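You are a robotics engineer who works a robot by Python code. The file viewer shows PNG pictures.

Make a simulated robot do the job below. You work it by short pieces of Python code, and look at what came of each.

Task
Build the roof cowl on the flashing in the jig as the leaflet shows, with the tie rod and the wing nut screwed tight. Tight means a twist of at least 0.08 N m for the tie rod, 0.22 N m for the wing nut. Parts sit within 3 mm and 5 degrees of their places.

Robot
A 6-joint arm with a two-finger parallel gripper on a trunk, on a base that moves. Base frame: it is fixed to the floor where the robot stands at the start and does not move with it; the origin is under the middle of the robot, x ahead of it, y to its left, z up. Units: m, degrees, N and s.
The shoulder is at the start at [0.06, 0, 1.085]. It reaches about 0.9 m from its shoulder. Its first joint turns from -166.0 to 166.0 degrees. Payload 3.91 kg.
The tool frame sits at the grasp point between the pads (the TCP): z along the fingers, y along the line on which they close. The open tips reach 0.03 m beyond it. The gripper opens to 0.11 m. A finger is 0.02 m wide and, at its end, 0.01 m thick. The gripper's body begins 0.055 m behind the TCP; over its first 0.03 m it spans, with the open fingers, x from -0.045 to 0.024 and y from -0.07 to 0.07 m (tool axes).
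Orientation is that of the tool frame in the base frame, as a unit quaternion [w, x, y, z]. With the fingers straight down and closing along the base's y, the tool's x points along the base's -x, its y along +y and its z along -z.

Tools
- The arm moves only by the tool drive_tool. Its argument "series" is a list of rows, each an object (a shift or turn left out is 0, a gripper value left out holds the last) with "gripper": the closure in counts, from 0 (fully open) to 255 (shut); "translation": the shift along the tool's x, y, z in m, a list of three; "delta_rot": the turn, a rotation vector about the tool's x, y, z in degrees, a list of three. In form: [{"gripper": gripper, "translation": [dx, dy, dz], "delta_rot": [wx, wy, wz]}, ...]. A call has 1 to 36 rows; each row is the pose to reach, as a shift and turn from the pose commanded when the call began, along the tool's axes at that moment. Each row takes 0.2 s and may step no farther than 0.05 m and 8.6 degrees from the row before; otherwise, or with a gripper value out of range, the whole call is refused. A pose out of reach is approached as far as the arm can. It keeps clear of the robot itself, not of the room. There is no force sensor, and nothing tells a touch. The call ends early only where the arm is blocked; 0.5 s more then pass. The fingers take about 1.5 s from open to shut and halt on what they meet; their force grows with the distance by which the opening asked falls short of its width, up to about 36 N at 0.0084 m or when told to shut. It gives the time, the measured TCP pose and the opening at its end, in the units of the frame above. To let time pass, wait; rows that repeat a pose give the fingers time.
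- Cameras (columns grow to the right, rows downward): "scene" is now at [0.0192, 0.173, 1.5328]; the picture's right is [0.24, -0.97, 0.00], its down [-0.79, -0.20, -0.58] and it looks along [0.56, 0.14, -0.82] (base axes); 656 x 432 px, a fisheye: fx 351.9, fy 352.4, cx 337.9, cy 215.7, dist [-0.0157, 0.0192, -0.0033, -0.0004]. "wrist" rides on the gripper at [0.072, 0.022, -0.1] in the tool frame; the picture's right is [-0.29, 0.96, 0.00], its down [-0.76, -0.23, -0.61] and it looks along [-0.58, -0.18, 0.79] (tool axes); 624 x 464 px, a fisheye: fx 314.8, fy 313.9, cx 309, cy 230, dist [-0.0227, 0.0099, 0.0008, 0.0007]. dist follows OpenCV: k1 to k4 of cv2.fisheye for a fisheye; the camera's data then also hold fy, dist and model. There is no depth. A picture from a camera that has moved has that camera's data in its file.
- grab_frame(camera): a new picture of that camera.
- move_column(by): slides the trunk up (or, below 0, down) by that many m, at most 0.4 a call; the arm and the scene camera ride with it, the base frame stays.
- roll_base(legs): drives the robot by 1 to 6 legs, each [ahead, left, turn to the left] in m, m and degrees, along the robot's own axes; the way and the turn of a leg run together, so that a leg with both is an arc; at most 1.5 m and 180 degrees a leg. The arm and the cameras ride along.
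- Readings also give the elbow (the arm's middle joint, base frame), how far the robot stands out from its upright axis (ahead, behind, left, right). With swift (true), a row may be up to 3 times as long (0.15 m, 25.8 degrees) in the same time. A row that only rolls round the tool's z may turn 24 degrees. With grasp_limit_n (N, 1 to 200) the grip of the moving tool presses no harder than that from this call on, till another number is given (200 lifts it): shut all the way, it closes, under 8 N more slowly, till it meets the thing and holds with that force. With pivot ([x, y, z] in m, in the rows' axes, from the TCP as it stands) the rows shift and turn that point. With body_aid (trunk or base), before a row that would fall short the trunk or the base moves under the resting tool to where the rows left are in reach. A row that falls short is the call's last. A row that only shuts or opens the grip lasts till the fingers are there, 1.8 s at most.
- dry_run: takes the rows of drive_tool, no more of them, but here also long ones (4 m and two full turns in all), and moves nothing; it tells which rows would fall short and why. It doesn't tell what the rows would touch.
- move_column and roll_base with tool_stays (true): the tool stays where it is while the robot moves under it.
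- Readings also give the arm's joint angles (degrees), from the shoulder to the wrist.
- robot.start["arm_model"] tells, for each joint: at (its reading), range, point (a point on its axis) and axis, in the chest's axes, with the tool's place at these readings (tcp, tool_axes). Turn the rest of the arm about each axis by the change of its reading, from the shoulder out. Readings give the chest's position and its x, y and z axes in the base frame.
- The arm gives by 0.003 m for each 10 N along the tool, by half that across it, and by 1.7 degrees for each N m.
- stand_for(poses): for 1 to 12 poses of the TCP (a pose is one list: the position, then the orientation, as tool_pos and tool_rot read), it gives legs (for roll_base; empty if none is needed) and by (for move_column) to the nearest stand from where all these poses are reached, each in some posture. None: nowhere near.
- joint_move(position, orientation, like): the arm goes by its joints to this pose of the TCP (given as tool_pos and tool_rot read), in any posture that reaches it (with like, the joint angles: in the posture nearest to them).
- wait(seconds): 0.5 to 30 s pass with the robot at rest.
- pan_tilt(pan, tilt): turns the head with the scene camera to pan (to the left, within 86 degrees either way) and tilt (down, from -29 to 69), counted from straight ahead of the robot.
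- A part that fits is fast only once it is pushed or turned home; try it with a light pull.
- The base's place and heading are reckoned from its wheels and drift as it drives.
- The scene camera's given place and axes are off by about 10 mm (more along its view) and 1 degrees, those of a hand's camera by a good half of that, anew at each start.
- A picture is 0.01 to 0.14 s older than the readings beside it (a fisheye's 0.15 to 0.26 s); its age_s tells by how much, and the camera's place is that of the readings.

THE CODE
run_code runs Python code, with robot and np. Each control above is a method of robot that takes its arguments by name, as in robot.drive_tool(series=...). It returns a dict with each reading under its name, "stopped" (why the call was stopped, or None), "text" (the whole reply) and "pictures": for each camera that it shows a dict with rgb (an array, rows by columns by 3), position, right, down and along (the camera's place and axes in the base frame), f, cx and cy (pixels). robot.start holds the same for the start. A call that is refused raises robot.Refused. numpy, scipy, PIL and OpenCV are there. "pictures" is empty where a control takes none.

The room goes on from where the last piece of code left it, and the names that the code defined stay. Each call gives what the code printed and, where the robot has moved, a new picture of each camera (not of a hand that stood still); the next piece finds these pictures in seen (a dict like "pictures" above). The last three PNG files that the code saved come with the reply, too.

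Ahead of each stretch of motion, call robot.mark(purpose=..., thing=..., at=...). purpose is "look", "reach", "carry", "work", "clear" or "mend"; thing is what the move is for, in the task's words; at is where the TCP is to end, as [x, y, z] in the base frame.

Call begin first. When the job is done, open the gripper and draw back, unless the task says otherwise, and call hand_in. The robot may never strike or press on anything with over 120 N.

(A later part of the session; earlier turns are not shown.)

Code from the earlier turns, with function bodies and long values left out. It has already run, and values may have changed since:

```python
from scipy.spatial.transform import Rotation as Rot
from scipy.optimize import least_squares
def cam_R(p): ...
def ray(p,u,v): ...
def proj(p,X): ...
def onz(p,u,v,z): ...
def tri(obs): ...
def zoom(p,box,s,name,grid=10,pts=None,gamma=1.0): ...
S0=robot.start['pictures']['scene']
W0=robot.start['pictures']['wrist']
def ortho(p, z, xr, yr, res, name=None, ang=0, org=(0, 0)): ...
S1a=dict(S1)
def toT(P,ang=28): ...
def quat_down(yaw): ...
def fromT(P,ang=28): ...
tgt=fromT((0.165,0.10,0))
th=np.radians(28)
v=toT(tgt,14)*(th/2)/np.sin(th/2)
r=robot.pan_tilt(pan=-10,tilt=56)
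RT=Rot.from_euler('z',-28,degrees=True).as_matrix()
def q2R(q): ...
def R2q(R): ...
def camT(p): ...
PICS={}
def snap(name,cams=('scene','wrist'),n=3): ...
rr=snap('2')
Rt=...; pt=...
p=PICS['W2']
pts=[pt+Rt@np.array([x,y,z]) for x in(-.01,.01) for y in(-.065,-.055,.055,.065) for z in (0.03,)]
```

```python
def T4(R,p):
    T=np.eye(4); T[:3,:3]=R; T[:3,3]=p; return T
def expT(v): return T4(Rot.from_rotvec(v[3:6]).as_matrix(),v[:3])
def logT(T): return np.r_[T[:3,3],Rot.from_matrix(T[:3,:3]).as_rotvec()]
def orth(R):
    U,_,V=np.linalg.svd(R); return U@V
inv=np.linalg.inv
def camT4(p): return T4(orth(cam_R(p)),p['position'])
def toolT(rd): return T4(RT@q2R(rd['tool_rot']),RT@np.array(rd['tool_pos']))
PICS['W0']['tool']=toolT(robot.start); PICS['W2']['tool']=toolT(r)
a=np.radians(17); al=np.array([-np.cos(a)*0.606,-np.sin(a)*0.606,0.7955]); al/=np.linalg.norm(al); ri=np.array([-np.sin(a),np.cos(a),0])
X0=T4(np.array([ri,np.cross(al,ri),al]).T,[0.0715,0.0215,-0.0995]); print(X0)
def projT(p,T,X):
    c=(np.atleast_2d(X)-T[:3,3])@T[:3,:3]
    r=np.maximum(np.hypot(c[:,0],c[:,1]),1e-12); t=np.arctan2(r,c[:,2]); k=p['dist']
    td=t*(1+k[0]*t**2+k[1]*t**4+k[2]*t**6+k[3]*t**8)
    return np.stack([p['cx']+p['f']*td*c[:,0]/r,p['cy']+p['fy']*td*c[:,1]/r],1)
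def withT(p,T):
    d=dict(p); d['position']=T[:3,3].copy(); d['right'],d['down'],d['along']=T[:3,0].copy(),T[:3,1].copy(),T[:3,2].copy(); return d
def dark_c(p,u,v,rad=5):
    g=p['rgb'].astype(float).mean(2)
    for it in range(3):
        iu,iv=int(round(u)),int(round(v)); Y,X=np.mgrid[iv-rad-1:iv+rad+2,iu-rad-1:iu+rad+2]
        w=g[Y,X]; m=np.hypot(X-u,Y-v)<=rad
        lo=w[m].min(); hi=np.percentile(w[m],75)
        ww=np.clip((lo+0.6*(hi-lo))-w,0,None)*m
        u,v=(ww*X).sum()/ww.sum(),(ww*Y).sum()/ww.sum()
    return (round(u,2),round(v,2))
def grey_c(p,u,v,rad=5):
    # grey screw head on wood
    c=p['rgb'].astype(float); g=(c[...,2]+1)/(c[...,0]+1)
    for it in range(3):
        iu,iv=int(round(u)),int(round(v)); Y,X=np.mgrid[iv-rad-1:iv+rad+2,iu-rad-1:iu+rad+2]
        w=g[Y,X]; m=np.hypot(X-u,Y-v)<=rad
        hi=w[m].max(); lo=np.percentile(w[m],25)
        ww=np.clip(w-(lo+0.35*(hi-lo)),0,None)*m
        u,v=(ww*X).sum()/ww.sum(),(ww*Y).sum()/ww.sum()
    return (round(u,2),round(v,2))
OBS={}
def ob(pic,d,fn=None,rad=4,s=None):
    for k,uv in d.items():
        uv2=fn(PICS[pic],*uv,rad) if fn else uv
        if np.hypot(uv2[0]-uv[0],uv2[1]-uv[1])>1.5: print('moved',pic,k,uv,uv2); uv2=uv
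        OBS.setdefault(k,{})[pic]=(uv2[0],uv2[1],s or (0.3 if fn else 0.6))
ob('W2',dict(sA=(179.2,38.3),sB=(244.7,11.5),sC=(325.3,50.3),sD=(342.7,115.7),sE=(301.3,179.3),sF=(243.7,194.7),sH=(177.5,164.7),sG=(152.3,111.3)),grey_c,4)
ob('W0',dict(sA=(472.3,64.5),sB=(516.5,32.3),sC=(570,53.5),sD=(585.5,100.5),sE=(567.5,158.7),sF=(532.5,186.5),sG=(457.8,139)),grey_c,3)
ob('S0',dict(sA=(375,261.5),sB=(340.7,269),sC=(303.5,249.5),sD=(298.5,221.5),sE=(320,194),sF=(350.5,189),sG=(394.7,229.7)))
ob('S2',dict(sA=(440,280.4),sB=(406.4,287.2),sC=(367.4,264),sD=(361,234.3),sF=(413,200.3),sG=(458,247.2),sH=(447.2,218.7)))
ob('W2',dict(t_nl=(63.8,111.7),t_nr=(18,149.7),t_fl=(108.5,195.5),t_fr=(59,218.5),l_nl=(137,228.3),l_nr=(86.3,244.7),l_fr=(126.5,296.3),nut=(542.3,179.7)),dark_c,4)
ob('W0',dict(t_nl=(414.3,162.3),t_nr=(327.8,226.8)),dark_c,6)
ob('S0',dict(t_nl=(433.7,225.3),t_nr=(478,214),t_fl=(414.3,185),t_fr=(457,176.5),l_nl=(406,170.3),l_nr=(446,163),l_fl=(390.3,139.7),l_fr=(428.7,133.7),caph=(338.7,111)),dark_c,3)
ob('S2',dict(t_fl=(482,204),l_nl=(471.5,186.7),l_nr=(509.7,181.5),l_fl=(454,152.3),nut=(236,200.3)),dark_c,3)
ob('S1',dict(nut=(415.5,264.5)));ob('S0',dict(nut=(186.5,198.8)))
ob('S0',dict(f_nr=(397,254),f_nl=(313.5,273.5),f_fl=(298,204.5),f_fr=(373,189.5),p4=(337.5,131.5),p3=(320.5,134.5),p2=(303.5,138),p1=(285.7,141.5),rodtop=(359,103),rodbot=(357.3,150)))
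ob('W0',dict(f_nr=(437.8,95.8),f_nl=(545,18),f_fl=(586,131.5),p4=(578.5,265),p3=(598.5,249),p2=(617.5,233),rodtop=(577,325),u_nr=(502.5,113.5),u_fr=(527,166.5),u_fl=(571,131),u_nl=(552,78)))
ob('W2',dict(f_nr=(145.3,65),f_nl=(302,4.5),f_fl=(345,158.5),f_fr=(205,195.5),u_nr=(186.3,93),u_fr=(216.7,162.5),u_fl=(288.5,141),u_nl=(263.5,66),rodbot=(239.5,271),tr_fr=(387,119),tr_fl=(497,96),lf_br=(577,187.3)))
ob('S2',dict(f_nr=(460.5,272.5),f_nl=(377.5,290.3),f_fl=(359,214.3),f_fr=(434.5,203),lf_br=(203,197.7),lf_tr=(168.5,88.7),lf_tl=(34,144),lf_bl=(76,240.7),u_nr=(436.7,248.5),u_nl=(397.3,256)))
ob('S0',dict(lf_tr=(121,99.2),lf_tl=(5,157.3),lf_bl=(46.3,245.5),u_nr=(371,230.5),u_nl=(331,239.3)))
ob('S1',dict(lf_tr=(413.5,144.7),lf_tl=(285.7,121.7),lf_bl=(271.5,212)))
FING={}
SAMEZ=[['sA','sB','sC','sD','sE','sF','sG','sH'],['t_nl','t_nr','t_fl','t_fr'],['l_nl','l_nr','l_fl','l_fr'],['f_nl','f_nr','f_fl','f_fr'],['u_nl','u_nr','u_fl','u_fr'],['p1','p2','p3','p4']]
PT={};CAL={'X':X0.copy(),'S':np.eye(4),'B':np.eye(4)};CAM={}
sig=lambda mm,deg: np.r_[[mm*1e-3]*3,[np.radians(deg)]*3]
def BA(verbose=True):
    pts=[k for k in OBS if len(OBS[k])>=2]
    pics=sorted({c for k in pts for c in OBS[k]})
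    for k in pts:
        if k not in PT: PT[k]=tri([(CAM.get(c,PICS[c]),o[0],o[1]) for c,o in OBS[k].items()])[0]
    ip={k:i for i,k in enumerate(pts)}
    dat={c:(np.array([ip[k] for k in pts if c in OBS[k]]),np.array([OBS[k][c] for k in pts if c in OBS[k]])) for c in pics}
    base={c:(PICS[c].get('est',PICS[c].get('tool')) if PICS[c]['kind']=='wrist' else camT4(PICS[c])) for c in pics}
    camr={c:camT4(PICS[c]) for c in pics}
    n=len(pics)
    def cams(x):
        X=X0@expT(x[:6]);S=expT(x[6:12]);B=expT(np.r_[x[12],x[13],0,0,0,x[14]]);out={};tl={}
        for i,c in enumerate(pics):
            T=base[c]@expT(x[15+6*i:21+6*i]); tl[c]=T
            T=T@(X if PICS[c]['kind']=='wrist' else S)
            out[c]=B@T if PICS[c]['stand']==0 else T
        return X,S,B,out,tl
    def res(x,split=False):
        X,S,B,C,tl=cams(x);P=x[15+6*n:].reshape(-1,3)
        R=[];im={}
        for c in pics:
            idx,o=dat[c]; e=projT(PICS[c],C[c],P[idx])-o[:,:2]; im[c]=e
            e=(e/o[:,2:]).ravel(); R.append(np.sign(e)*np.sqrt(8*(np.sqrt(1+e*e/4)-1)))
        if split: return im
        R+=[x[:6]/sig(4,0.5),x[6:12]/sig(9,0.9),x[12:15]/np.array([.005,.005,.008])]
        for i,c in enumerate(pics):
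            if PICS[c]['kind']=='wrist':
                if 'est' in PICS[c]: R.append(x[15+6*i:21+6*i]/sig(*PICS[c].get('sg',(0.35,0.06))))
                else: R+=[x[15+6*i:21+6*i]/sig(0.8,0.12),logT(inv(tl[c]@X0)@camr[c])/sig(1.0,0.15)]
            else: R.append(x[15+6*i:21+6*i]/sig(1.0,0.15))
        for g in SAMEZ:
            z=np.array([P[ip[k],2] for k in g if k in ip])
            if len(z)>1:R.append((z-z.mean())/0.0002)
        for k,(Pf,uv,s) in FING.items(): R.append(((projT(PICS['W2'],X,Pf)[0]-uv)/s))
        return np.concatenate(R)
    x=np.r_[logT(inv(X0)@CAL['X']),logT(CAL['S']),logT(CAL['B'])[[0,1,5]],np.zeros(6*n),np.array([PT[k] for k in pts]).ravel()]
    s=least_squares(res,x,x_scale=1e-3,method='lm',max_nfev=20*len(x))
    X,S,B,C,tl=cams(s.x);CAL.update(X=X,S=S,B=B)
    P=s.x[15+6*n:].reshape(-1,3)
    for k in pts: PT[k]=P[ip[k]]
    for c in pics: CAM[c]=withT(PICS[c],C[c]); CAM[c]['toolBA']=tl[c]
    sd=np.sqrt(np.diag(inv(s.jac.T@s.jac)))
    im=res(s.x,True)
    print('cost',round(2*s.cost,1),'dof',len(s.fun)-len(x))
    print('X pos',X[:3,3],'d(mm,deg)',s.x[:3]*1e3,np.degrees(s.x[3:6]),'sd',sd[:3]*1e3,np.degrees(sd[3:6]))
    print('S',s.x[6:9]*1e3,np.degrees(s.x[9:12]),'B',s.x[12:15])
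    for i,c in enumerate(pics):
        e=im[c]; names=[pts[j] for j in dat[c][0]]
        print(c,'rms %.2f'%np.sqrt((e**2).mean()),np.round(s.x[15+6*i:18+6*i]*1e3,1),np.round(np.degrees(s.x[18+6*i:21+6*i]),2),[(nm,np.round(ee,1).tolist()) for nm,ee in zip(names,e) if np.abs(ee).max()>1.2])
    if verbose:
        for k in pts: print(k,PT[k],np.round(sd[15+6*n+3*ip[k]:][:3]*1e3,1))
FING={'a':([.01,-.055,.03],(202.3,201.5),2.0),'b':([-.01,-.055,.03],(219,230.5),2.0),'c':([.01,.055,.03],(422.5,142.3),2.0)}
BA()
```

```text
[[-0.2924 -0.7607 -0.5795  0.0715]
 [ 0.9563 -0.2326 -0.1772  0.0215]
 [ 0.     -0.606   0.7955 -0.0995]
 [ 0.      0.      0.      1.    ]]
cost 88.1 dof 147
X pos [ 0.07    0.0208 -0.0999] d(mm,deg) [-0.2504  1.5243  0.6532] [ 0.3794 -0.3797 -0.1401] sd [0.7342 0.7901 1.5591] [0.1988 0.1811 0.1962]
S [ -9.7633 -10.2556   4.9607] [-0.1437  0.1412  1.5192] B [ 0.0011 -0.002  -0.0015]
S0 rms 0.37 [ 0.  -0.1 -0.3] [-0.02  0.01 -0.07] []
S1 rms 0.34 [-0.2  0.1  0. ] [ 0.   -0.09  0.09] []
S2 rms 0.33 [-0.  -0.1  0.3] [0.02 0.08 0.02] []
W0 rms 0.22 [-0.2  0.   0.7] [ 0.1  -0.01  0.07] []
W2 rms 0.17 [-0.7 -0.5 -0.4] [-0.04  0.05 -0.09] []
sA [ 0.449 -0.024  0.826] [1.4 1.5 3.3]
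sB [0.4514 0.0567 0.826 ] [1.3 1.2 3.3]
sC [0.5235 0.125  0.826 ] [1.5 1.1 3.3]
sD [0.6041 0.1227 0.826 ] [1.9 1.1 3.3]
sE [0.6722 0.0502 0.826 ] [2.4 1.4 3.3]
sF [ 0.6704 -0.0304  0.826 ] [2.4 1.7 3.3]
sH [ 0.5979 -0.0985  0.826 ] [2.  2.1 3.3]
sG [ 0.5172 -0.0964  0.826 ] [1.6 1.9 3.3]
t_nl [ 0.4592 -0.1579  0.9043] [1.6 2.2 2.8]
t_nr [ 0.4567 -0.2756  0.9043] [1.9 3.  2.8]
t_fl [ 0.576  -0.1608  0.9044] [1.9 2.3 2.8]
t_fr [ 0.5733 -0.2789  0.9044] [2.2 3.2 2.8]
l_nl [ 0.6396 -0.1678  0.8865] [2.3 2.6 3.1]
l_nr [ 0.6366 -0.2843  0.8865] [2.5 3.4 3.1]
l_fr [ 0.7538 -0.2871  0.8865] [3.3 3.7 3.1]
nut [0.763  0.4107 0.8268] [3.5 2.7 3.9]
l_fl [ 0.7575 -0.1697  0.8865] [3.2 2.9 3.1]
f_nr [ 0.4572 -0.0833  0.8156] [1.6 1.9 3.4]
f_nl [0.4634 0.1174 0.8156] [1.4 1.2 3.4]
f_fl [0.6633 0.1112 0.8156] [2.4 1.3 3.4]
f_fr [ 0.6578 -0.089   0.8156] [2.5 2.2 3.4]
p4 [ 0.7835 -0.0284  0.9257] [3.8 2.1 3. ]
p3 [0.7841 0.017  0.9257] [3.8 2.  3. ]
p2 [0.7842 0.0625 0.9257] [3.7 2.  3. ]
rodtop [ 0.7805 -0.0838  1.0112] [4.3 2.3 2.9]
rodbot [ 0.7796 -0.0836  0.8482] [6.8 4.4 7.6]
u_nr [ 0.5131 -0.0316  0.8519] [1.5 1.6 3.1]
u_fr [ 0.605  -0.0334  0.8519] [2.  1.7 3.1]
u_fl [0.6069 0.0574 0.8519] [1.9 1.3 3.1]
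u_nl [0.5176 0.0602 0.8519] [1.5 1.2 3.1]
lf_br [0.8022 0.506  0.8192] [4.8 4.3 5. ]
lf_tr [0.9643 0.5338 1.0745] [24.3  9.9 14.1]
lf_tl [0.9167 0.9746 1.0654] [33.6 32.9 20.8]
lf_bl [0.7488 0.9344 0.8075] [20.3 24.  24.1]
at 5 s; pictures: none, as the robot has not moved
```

```python
from scipy.spatial.transform import Slerp
RD=np.diag([-1.,1,-1])
def Rdown(yaw,tilt=0,roll=0):
    # yaw: heading (bench frame) of the tool's -x; tilt>0 points the fingers toward that heading
    return Rot.from_euler('z',yaw,degrees=True).as_matrix()@Rot.from_euler('y',-tilt,degrees=True).as_matrix()@Rot.from_euler('x',roll,degrees=True).as_matrix()@RD
def P(x,y,z,yaw=0,tilt=0,roll=0): return T4(Rdown(yaw,tilt,roll),[x,y,z])
def ypr(T):
    e=Rot.from_matrix(T[:3,:3]@RD.T).as_euler('ZYX',degrees=True); return np.array([e[0],-e[1],e[2]])
def show(T): return '%s ypr %s'%(np.round(T[:3,3],4),np.round(ypr(T),2))
CMD=P(0.5655,0.0974,1.0837,-0.16); GRIP=0; LOG=[]
def cnt(w): return int(round(255*(1-w/0.11)))
def mark(purpose,thing,T):
    p=T[:3,3] if np.ndim(T)==2 else np.array(T)
    robot.mark(purpose=purpose,thing=thing,at=[round(float(x),4) for x in RT.T@p])
def plan(wps,blend=0.04,acc=0.016,start=None,wmax=8.0):
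    # wps: (pose, speed in m per row[, gripper counts]); corners are rounded, speed eases in and out
    Ts=[CMD if start is None else start]+[w[0] for w in wps]; g=[GRIP]
    for w in wps: g.append(w[2] if len(w)>2 and w[2] is not None else g[-1])
    n=len(wps); D=[Ts[i+1][:3,3]-Ts[i][:3,3] for i in range(n)]
    W=[Rot.from_matrix(Ts[i][:3,:3].T@Ts[i+1][:3,:3]).as_rotvec() for i in range(n)]
    L=[max(np.linalg.norm(D[i]),np.degrees(np.linalg.norm(W[i]))/wmax*0.047,1e-5) for i in range(n)]
    S=np.r_[0,np.cumsum(L)]; bl=blend if np.ndim(blend) else [blend]*(n-1)
    b=[0]+[min(bl[i],L[i]*(0.5 if i>0 else 1),L[i+1]*(0.5 if i<n-2 else 1)) for i in range(n-1)]+[0]
    def ramp(x,h): return np.where(x<=-h,0,np.where(x>=h,x,(x+h)**2/(4*max(h,1e-9))))
    def at(s):
        fr=[float((ramp(s-S[i],b[i])-ramp(s-S[i+1],b[i+1]))/L[i]) for i in range(n)]
        p=Ts[0][:3,3]+sum(f*d for f,d in zip(fr,D)); R=Ts[0][:3,:3]
        for f,w in zip(fr,W): R=R@Rot.from_rotvec(f*w).as_matrix()
        return T4(R,p),g[0]+sum(f*(g[i+1]-g[i]) for i,f in enumerate(fr))
    ss=np.linspace(0,S[-1],600); ds=ss[1]
    v=np.array([wps[min(np.searchsorted(S,s,'right')-1,n-1)][1] for s in ss],float); v[0]=v[-1]=0
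    for i in range(1,len(v)): v[i]=min(v[i],np.sqrt(v[i-1]**2+2*acc*ds))
    for i in range(len(v)-2,-1,-1): v[i]=min(v[i],np.sqrt(v[i+1]**2+2*acc*ds))
    t=np.r_[0,np.cumsum(2*ds/(v[1:]+v[:-1]))]; N=max(int(np.ceil(t[-1])),1)
    out=[at(np.interp(t[-1]*(k+1)/N,t,ss)) for k in range(N)]
    out[-1]=(Ts[-1],g[-1])
    return out
def rows_of(path,C):
    rows=[]
    for T,g in path:
        d=logT(inv(C)@T)
        rows.append({'gripper':int(round(g)),'translation':[float(x) for x in d[:3]],'delta_rot':[float(x) for x in np.degrees(d[3:])]})
    return rows
def dry(path):
    k=np.unique(np.linspace(0,len(path)-1,min(len(path),36)).round().astype(int))
    return robot.dry_run(series=rows_of([path[i] for i in k],CMD))['text']
def run(path,quiet=False,**kw):
    global CMD,GRIP,LAST
    nch=int(np.ceil(len(path)/36)); sz=int(np.ceil(len(path)/nch))
    for i in range(0,len(path),sz):
        ch=path[i:i+sz]
        r=robot.drive_tool(series=rows_of(ch,CMD),**kw); LAST=r
        CMD=ch[-1][0].copy(); GRIP=int(round(ch[-1][1]))
        M=toolT(r); LOG.append((CMD.copy(),M,r))
        e=M[:3,3]-CMD[:3,3]; er=np.degrees(Rot.from_matrix(M[:3,:3]@CMD[:3,:3].T).as_rotvec())
        if not quiet or r['stopped']: print('t',r['t'],'rows',len(ch),'cmd',show(CMD),'err mm',np.round(e*1e3,1),'deg',np.round(er,2),'w',r['grip_width'],'J',r['joint angles'],'trunk',r['trunk travel left (down, up)'][1],r['stopped'] or '')
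        if r['stopped']: print(r['text']); break
    return r
def look(name,cams=('scene','wrist'),free=True):
    snap(name,cams)
    if 'wrist' in cams:
        p=PICS['W'+name]; p['tool']=toolT(LAST); p['cmd']=CMD.copy(); p['w']=LAST['grip_width']; p['J']=LAST['joint angles']
        Tc=camT4(p)@inv(X0); print('cam-read err mm',np.round((Tc[:3,3]-CMD[:3,3])*1e3,1),np.round(np.degrees(Rot.from_matrix(Tc[:3,:3]@CMD[:3,:3].T).as_rotvec()),2))
        CAM['W'+name]=withT(p,p['tool']@CAL['X'])
    if 'scene' in cams: CAM['S'+name]=withT(PICS['S'+name],camT4(PICS['S'+name])@CAL['S'])
PICS['W2']['cmd']=CMD.copy()
T=P(0.7803,-0.0837,1.062,0)
path=plan([(T,0.045,cnt(0.05))])
print(len(path),dry(path))
mark('reach','tie rod',T)
run(path); look('3')
zoom(PICS['W3'],(230,90,390,290),7,'a.png')
```

```text
10 every row is in reach
t 8.3 rows 10 cmd [ 0.7803 -0.0837  1.062 ] ypr [ 0. -0.  0.] err mm [ 0.2 -0.  -0.6] deg [-0.28  0.31 -0.23] w 0.0496 J [18.4, 49.0, 0.0, 49.4, -0.2, 81.8, -18.5] trunk 0.065 
cam-read err mm [ 0.5 -1.6 -0.1] [-0.18  0.25  0.02]
at 8 s; pictures: scene, wrist, a.png
```

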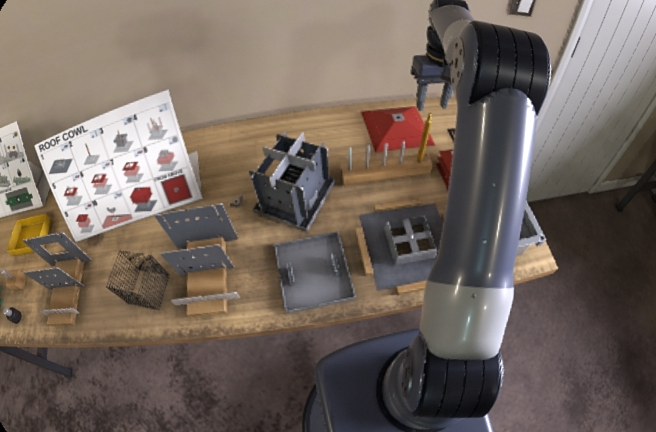

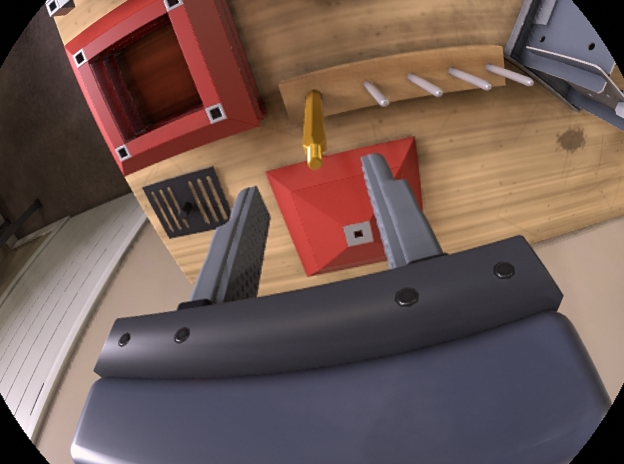

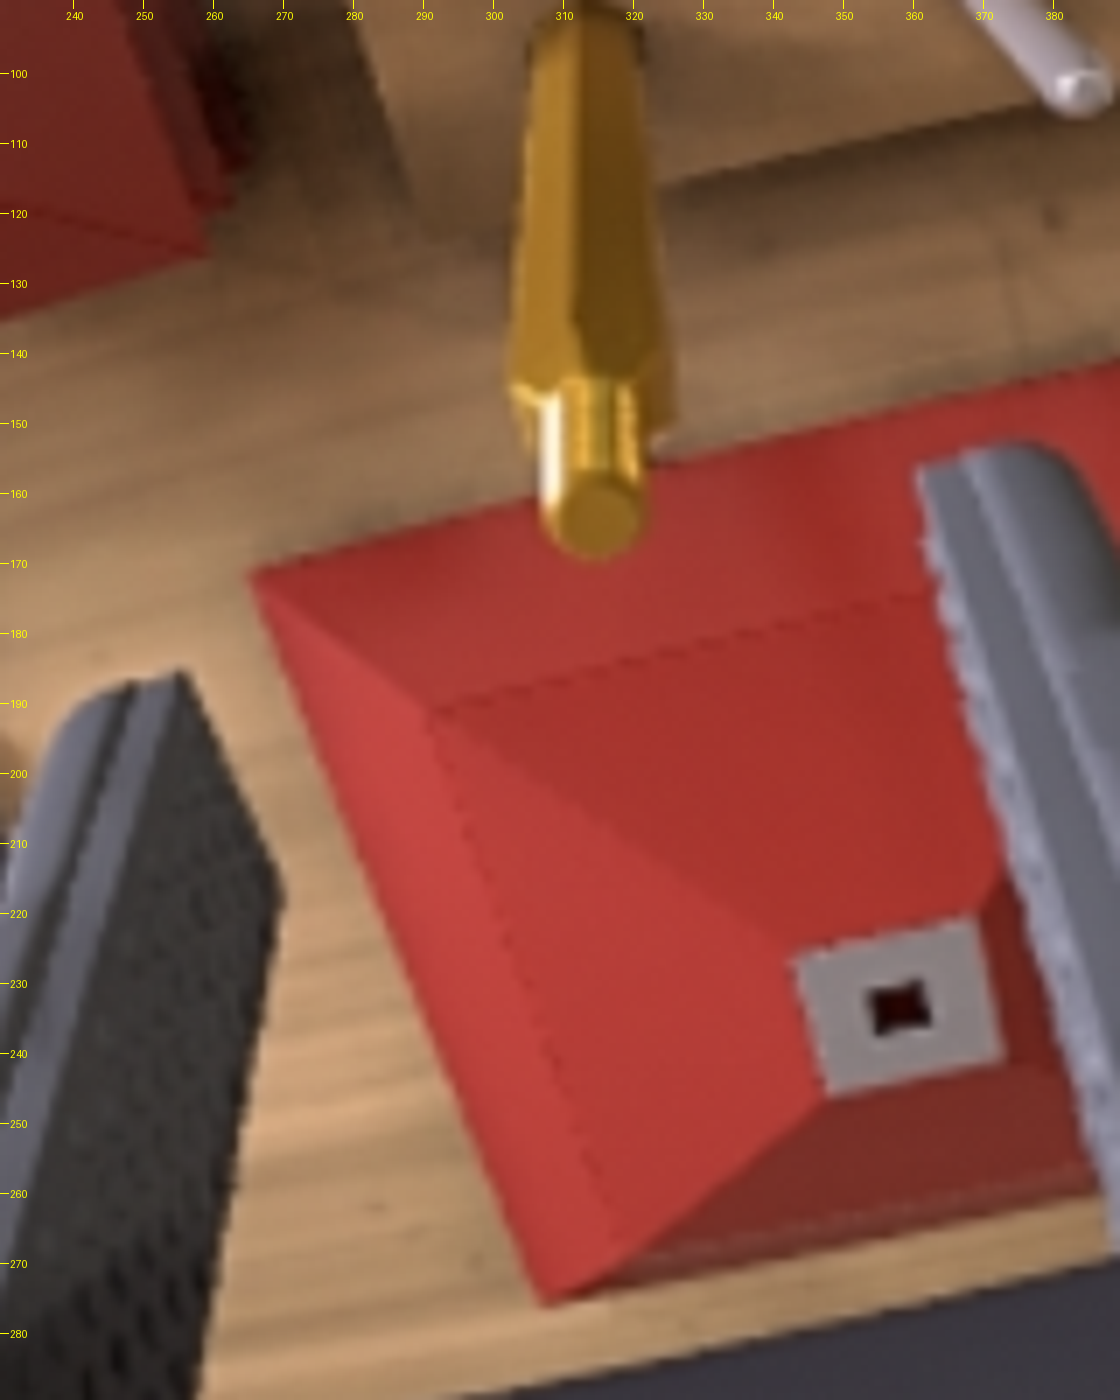

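```python
zoom(PICS['W3'],(35,0,275,190),6,'a.png',gamma=0.75)
zoom(PICS['W3'],(275,35,545,200),6,'b.png',gamma=0.9)
zoom(PICS['S3'],(335,95,465,195),11,'c.png')
```

```text
at 8 s; pictures: a.png, b.png, c.png
```

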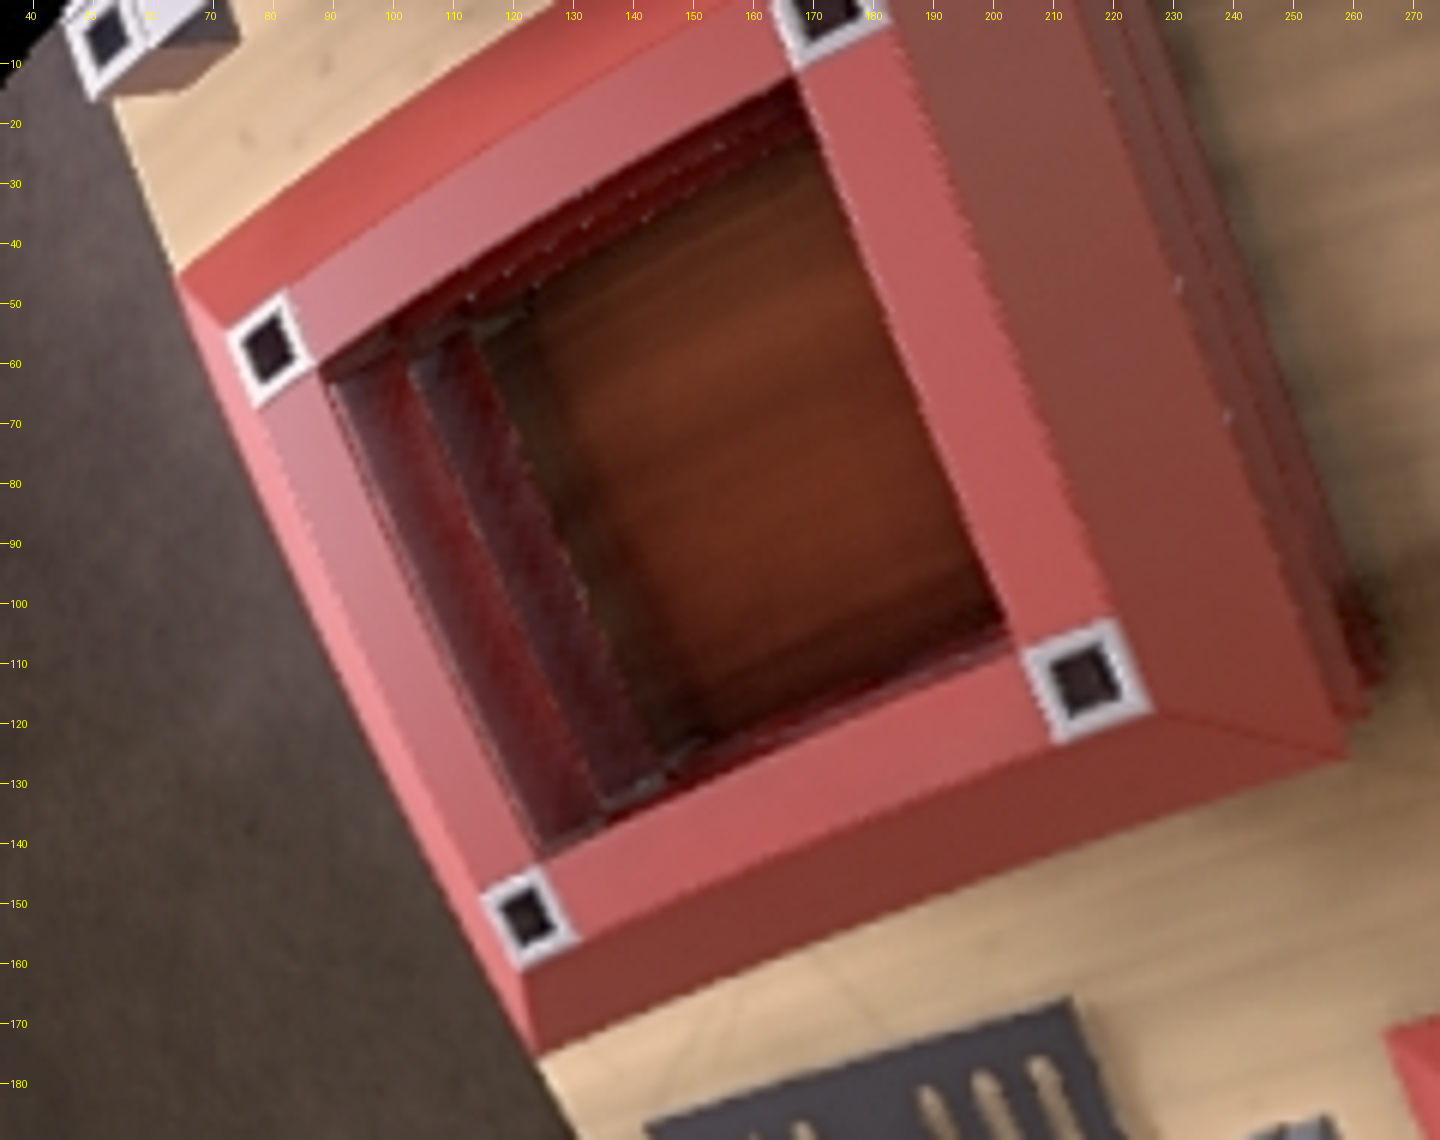

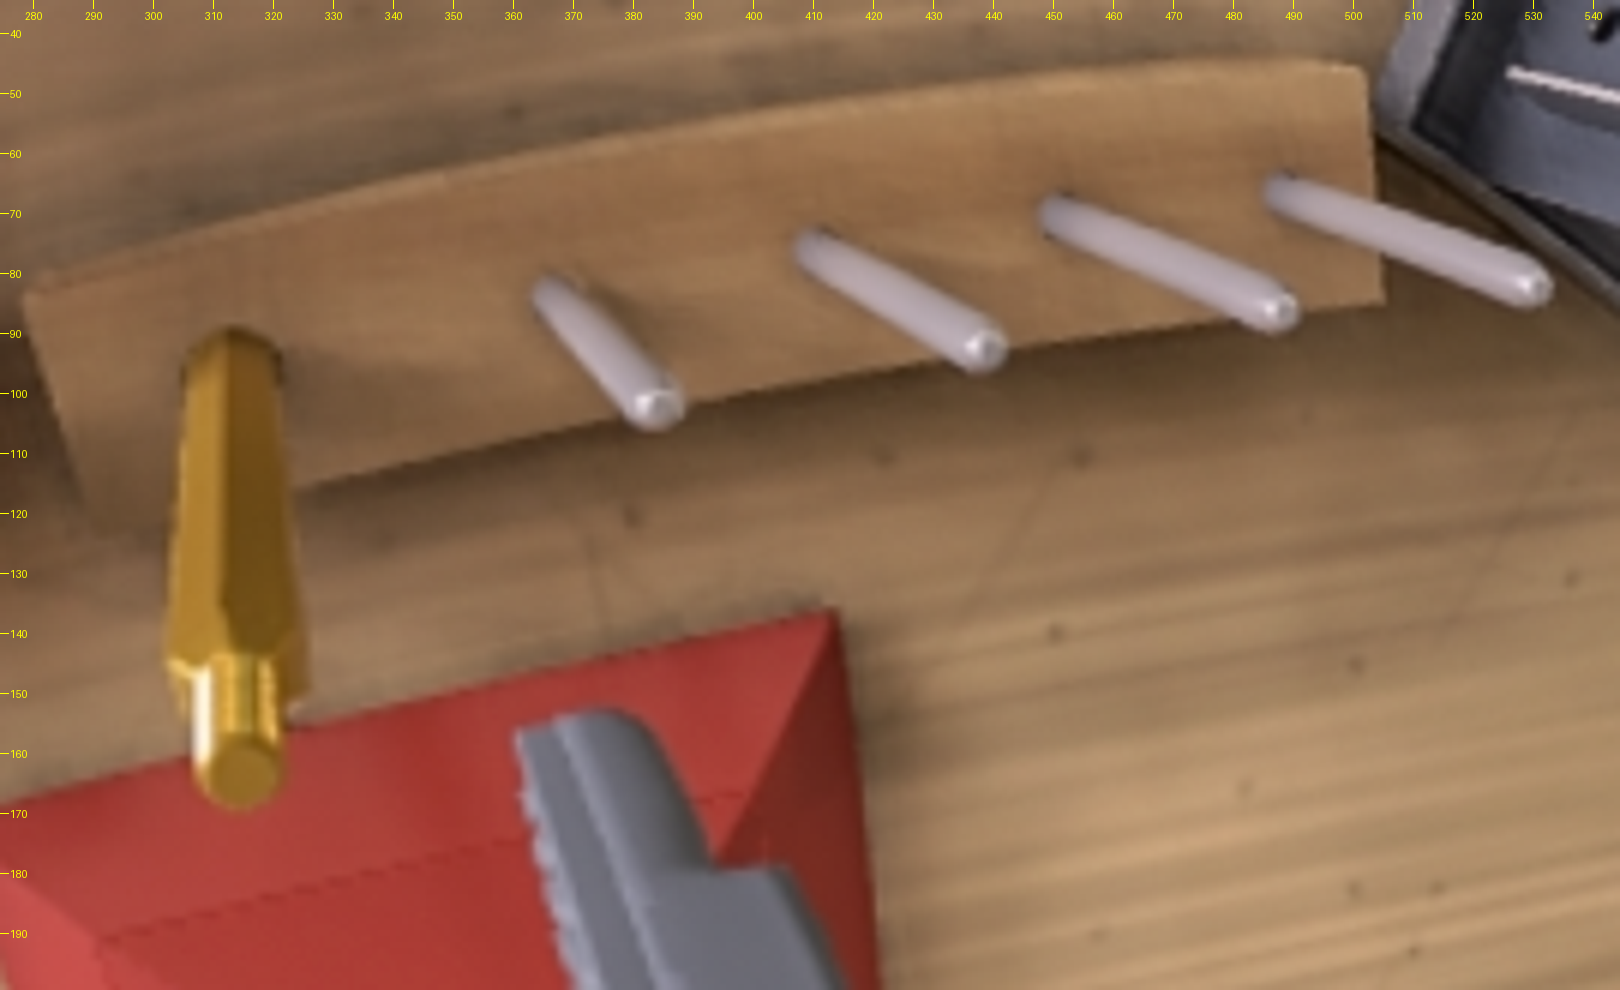

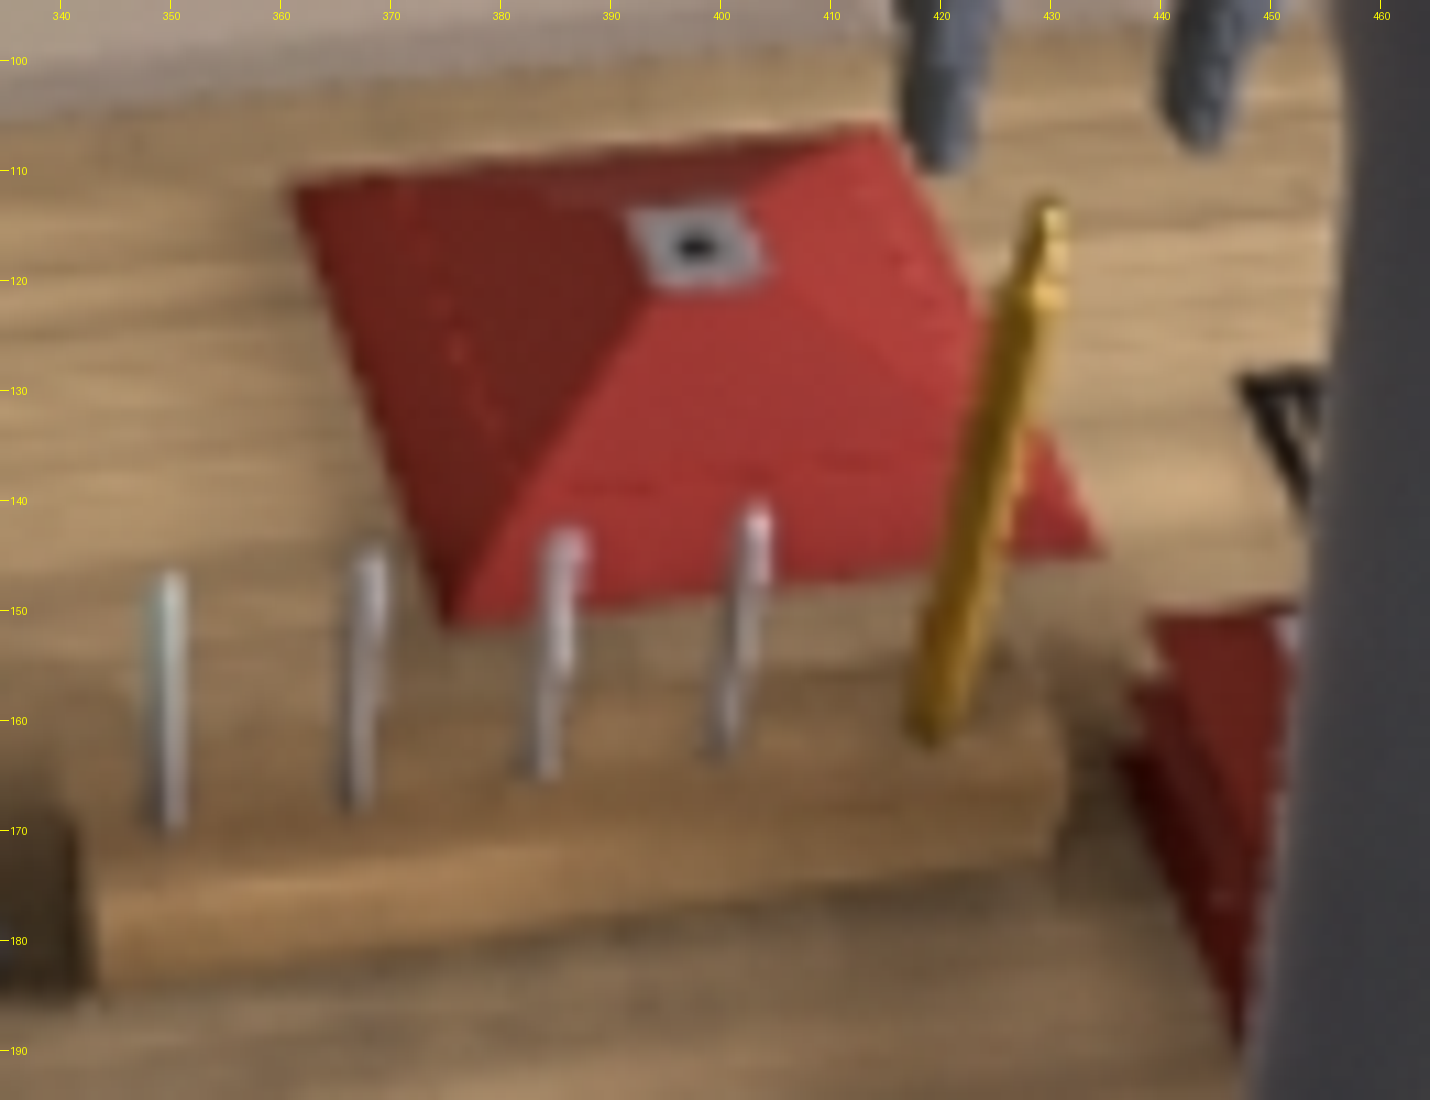

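```python
ob('W3',dict(l_nr=(79.2,57.3),l_fr=(122,152),l_fl=(215,112.7),caph=(357.7,233.5),t_fr=(52.5,5.7)),dark_c,6)
OBS['t_fr'].pop('W3'); ob('W3',dict(t_fr=(52.6,5.7)))
ob('W3',dict(rodtop=(314.7,163.3),p4=(384.3,102.3),p3=(438.7,92.5),p2=(487.7,86.2),p1=(530,82.3),rodbot=(313.2,96.5),c_nr=(264.5,171.3),c_nl=(413.8,135.3),c_fr=(307,276.5),
  ls_nr=(63.7,45.3),ls_fr=(123.8,176),ls_fl=(259,126.3),cp_nr=(342.3,226.3),cp_nl=(368.5,220.3),cp_fl=(372.8,240.5),cp_fr=(347.5,246.3),b4=(366,84),b3=(410,76),b2=(451.3,70.3),b1=(488.3,66.3)))
ob('S3',dict(caph=(397.6,116.8)),dark_c,3)
ob('S3',dict(rodtop=(430,113.3),p4=(403.3,140.8),p3=(386,143),p2=(368.3,145),p1=(350,147.2),rodbot=(419.3,160),c_nl=(375,152),c_nr=(435.5,145),c_fl=(360.3,111),c_fr=(414.5,105.3),ls_fl=(438.3,150.3),b4=(400,162.3),b3=(383.7,164.3),b2=(367,166.7),b1=(350,169)))
ob('S3',{k:OBS[k]['S2'][:2] for k in ('sB','sC','sD','f_nl','f_fl','lf_br','lf_tr','lf_tl','lf_bl','nut')})
ob('S0',dict(c_fl=(305.3,109),c_fr=(358.3,100.3),c_nr=(375.5,134.5),c_nl=(316,145.3),ls_fl=(376.3,139.3),ls_nl=(398,187),b4=(337.8,153.3),b3=(322,156.3),b2=(305.5,159.3),b1=(289.3,162.5)))
ob('S2',dict(ls_fl=(438.7,150.3),ls_nl=(462.5,204),ls_nr=(521.5,194.5)))
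ob('W2',dict(ls_nl=(148,197.5),ls_nr=(71.3,227.3),b4=(273,265),b3=(302.7,259.3),b2=(333,253.3),b1=(365,246.7)))
SAMEZ+=[['c_nl','c_nr','c_fl','c_fr'],['ls_nl','ls_nr','ls_fl','ls_fr'],['b1','b2','b3','b4','rodbot']]
FING.update({'d':([.01,-.025,.03],(255.5,185),2.0),'e':([-.01,-.025,.03],(270.3,217.5),2.0),'f':([.01,.025,.03],(360.3,156.3),2.0)})
BA()
w=CAM['W3']
for k in ('cp_nr','cp_nl','cp_fl','cp_fr'): print(k,onz(w,*OBS[k]['W3'][:2],PT['caph'][2]))
for uv in [(205,108),(220,102.5),(226.3,117.7),(210.5,123.3),(208.8,110.3),(217.7,106.5),(221.3,115.7),(212.3,119.2)]: print(uv,onz(w,*uv,PT['l_fl'][2]))
for uv in [(353.3,231),(361,229.3),(362.5,235.8),(354.7,237.5)]: print(uv,onz(w,*uv,PT['caph'][2]))
print([ (k,projT(w,CAL['X'],v[0])[0]-v[1]) for k,v in FING.items()])
```

```text
cost 130.6 dof 267
X pos [ 0.0698  0.0209 -0.1003] d(mm,deg) [-0.0514  1.9214  0.4602] [ 0.5246 -0.4869 -0.0663] sd [0.5347 0.584  1.3632] [0.1478 0.1361 0.138 ]
S [-11.6127 -11.0883   9.3977] [-0.2379  0.4566  1.6519] B [ 0.0015 -0.0002 -0.0009]
S0 rms 0.34 [ 0.1 -0.3 -0.3] [ 0.01 -0.03 -0.07] []
S1 rms 0.42 [ 0.1  0.3 -0. ] [-0.08  0.01  0.11] []
S2 rms 0.37 [-0.1 -0.3  0.4] [ 0.03  0.02 -0.  ] []
S3 rms 0.27 [-0.2  0.2  0.1] [0.02 0.01 0.01] []
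W0 rms 0.25 [-0.1  0.2  0.6] [ 0.07 -0.04  0.05] []
W2 rms 0.24 [-0.2 -0.7 -0.3] [-0.02  0.07 -0.06] []
W3 rms 0.18 [-0.5 -0.7 -0.2] [-0.05 -0.01 -0.11] []
sA [ 0.4478 -0.0227  0.8298] [1.  1.  1.9]
sB [0.4503 0.0573 0.8298] [1.  0.9 1.9]
sC [0.5219 0.1248 0.8298] [1.  0.9 1.9]
sD [0.6015 0.1222 0.8298] [1.1 0.8 1.9]
sE [0.6687 0.0504 0.8298] [1.2 0.8 1.9]
sF [ 0.6667 -0.0294  0.8298] [1.2 0.9 1.9]
sH [ 0.595  -0.0966  0.8298] [1.1 1.1 1.9]
sG [ 0.5152 -0.0945  0.8298] [1.  1.  1.9]
t_nl [ 0.4578 -0.1554  0.9072] [1.  1.1 1.7]
t_nr [ 0.455  -0.2719  0.9072] [1.2 1.4 1.8]
t_fl [ 0.5734 -0.1584  0.9072] [1.1 1.1 1.8]
t_fr [ 0.5705 -0.2751  0.9072] [1.2 1.4 1.7]
l_nl [ 0.6367 -0.166   0.8887] [1.1 1.2 1.8]
l_nr [ 0.6335 -0.2819  0.8888] [1.2 1.4 1.8]
l_fr [ 0.7495 -0.2848  0.8888] [1.4 1.5 1.8]
nut [0.7593 0.4064 0.8304] [2.2 1.8 2.8]
l_fl [ 0.7527 -0.1686  0.8888] [1.2 1.1 1.8]
caph [ 0.9504 -0.0786  0.8554] [2.7 1.3 3. ]
f_nr [ 0.4558 -0.0814  0.8195] [1.1 1.2 2.1]
f_nl [0.4622 0.1174 0.8195] [1.1 1.  2.1]
f_fl [0.6602 0.1107 0.8195] [1.4 0.9 2.1]
f_fr [ 0.6541 -0.0874  0.8195] [1.5 1.3 2.1]
p4 [ 0.778  -0.0274  0.9288] [1.2 0.9 1.7]
p3 [0.779  0.0174 0.9288] [1.2 0.9 1.7]
p2 [0.7803 0.0623 0.9288] [1.3 1.  1.7]
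p1 [0.7818 0.1071 0.9288] [1.3 1.1 1.7]
rodtop [ 0.7768 -0.0823  1.0125] [1.2 0.9 1.9]
rodbot [ 0.7751 -0.0825  0.8518] [1.3 1.1 1.9]
u_nr [ 0.5113 -0.0303  0.8553] [1.1 1.  1.9]
u_fr [ 0.6022 -0.0322  0.8553] [1.2 1.  1.9]
u_fl [0.6043 0.0577 0.8554] [1.2 0.9 1.9]
u_nl [0.516  0.0606 0.8553] [1.  0.9 1.9]
lf_br [0.7979 0.5002 0.8229] [3.2 2.8 3.8]
lf_tr [0.9594 0.5278 1.0744] [21.2  8.2 12.4]
lf_tl [0.9219 0.9709 1.0602] [29.5 29.  18.6]
lf_bl [0.7522 0.9296 0.8048] [17.1 20.4 21. ]
c_nr [ 0.8525 -0.168   0.8198] [2.  1.6 2.9]
c_nl [0.8563 0.016  0.8198] [1.9 1.2 2.8]
c_fr [ 1.0372 -0.1722  0.8198] [3.4 2.  2.9]
ls_nr [ 0.6024 -0.3112  0.87  ] [1.4 1.8 2.1]
ls_fl [ 0.784  -0.14    0.8701] [1.4 1.2 2.1]
b4 [ 0.7767 -0.0286  0.8518] [1.3 1.  1.9]
b3 [0.7782 0.0167 0.8518] [1.3 1.  1.9]
b2 [0.7797 0.0618 0.8519] [1.4 1.  1.9]
b1 [0.781  0.1069 0.8519] [1.4 1.  1.9]
c_fl [1.0398 0.011  0.8198] [3.9 2.1 2.9]
ls_nl [ 0.6076 -0.1348  0.8701] [1.4 1.5 2.1]
cp_nr [ 0.9341 -0.0945  0.8554]
cp_nl [ 0.9346 -0.062   0.8554]
cp_fl [ 0.9668 -0.0626  0.8554]
cp_fr [ 0.9666 -0.0956  0.8554]
(205, 108) [ 0.7447 -0.1761  0.8888]
(220, 102.5) [ 0.7453 -0.1606  0.8888]
(226.3, 117.7) [ 0.761  -0.1608  0.8888]
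(210.5, 123.3) [ 0.7605 -0.1772  0.8888]
(208.8, 110.3) [ 0.7481 -0.1735  0.8888]
(217.7, 106.5) [ 0.748  -0.1641  0.8888]
(221.3, 115.7) [ 0.7574 -0.1644  0.8888]
(212.3, 119.2) [ 0.7574 -0.1739  0.8888]
(353.3, 231) [ 0.9449 -0.0832  0.8554]
(361, 229.3) [ 0.9451 -0.0736  0.8554]
(362.5, 235.8) [ 0.9556 -0.0738  0.8554]
(354.7, 237.5) [ 0.9553 -0.0837  0.8554]
[('a', array([ 0.3787, -0.0471])), ('b', array([0.5947, 1.0556])), ('c', array([-0.61  , -0.4701])), ('d', array([ 0.5013, -0.1193])), ('e', array([0.6539, 0.3557])), ('f', array([-1.1381,  0.3144]))]
at 8 s; pictures: none, as the robot has not moved
```

```python
def grip(g,**kw):
    return run([(CMD.copy(),g)],**kw)
for z in (0.985,0.99,0.995): print(z,onz(CAM['W3'],314.3,147,z))
T=P(0.7757,-0.0819,0.975,-2)
mark('reach','tie rod',T)
run(plan([(P(0.7757,-0.0819,1.035,-2),0.03,cnt(0.04)),(T,0.03,cnt(0.03))],blend=0.02))
look('4')
zoom(PICS['W4'],(230,60,390,290),6,'a.png',pts=projT(PICS['W4'],CAL['X'],[[0,0,z] for z in np.arange(-0.02,0.16,0.02)]))
zoom(PICS['W2'],(205,85,275,150),14,'b.png',grid=5,pts=proj(CAM['W2'],[[0.5583,0.0143,z] for z in (0.82,0.83,0.84,0.85,0.86)]))
zoom(PICS['W0'],(505,90,575,155),14,'c.png',grid=5,pts=proj(CAM['W0'],[[0.5583,0.0143,z] for z in (0.82,0.83,0.84,0.85,0.86)]))
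```

```text
0.985 [ 0.7783 -0.0828  0.985 ]
0.99 [ 0.7764 -0.0823  0.99  ]
0.995 [ 0.7746 -0.0817  0.995 ]
t 9.7 rows 5 cmd [ 0.7757 -0.0819  0.975 ] ypr [-2. -0.  0.] err mm [-1.   0.7  0.4] deg [-0.22  0.06  0.24] w 0.031 J [18.5, 53.0, 0.0, 57.7, -0.2, 69.1, -16.7] trunk 0.065 
cam-read err mm [-0.5  1.2 -1.4] [-0.31  0.07  0.27]
at 10 s; pictures: scene, wrist, a.png, b.png, c.png
```

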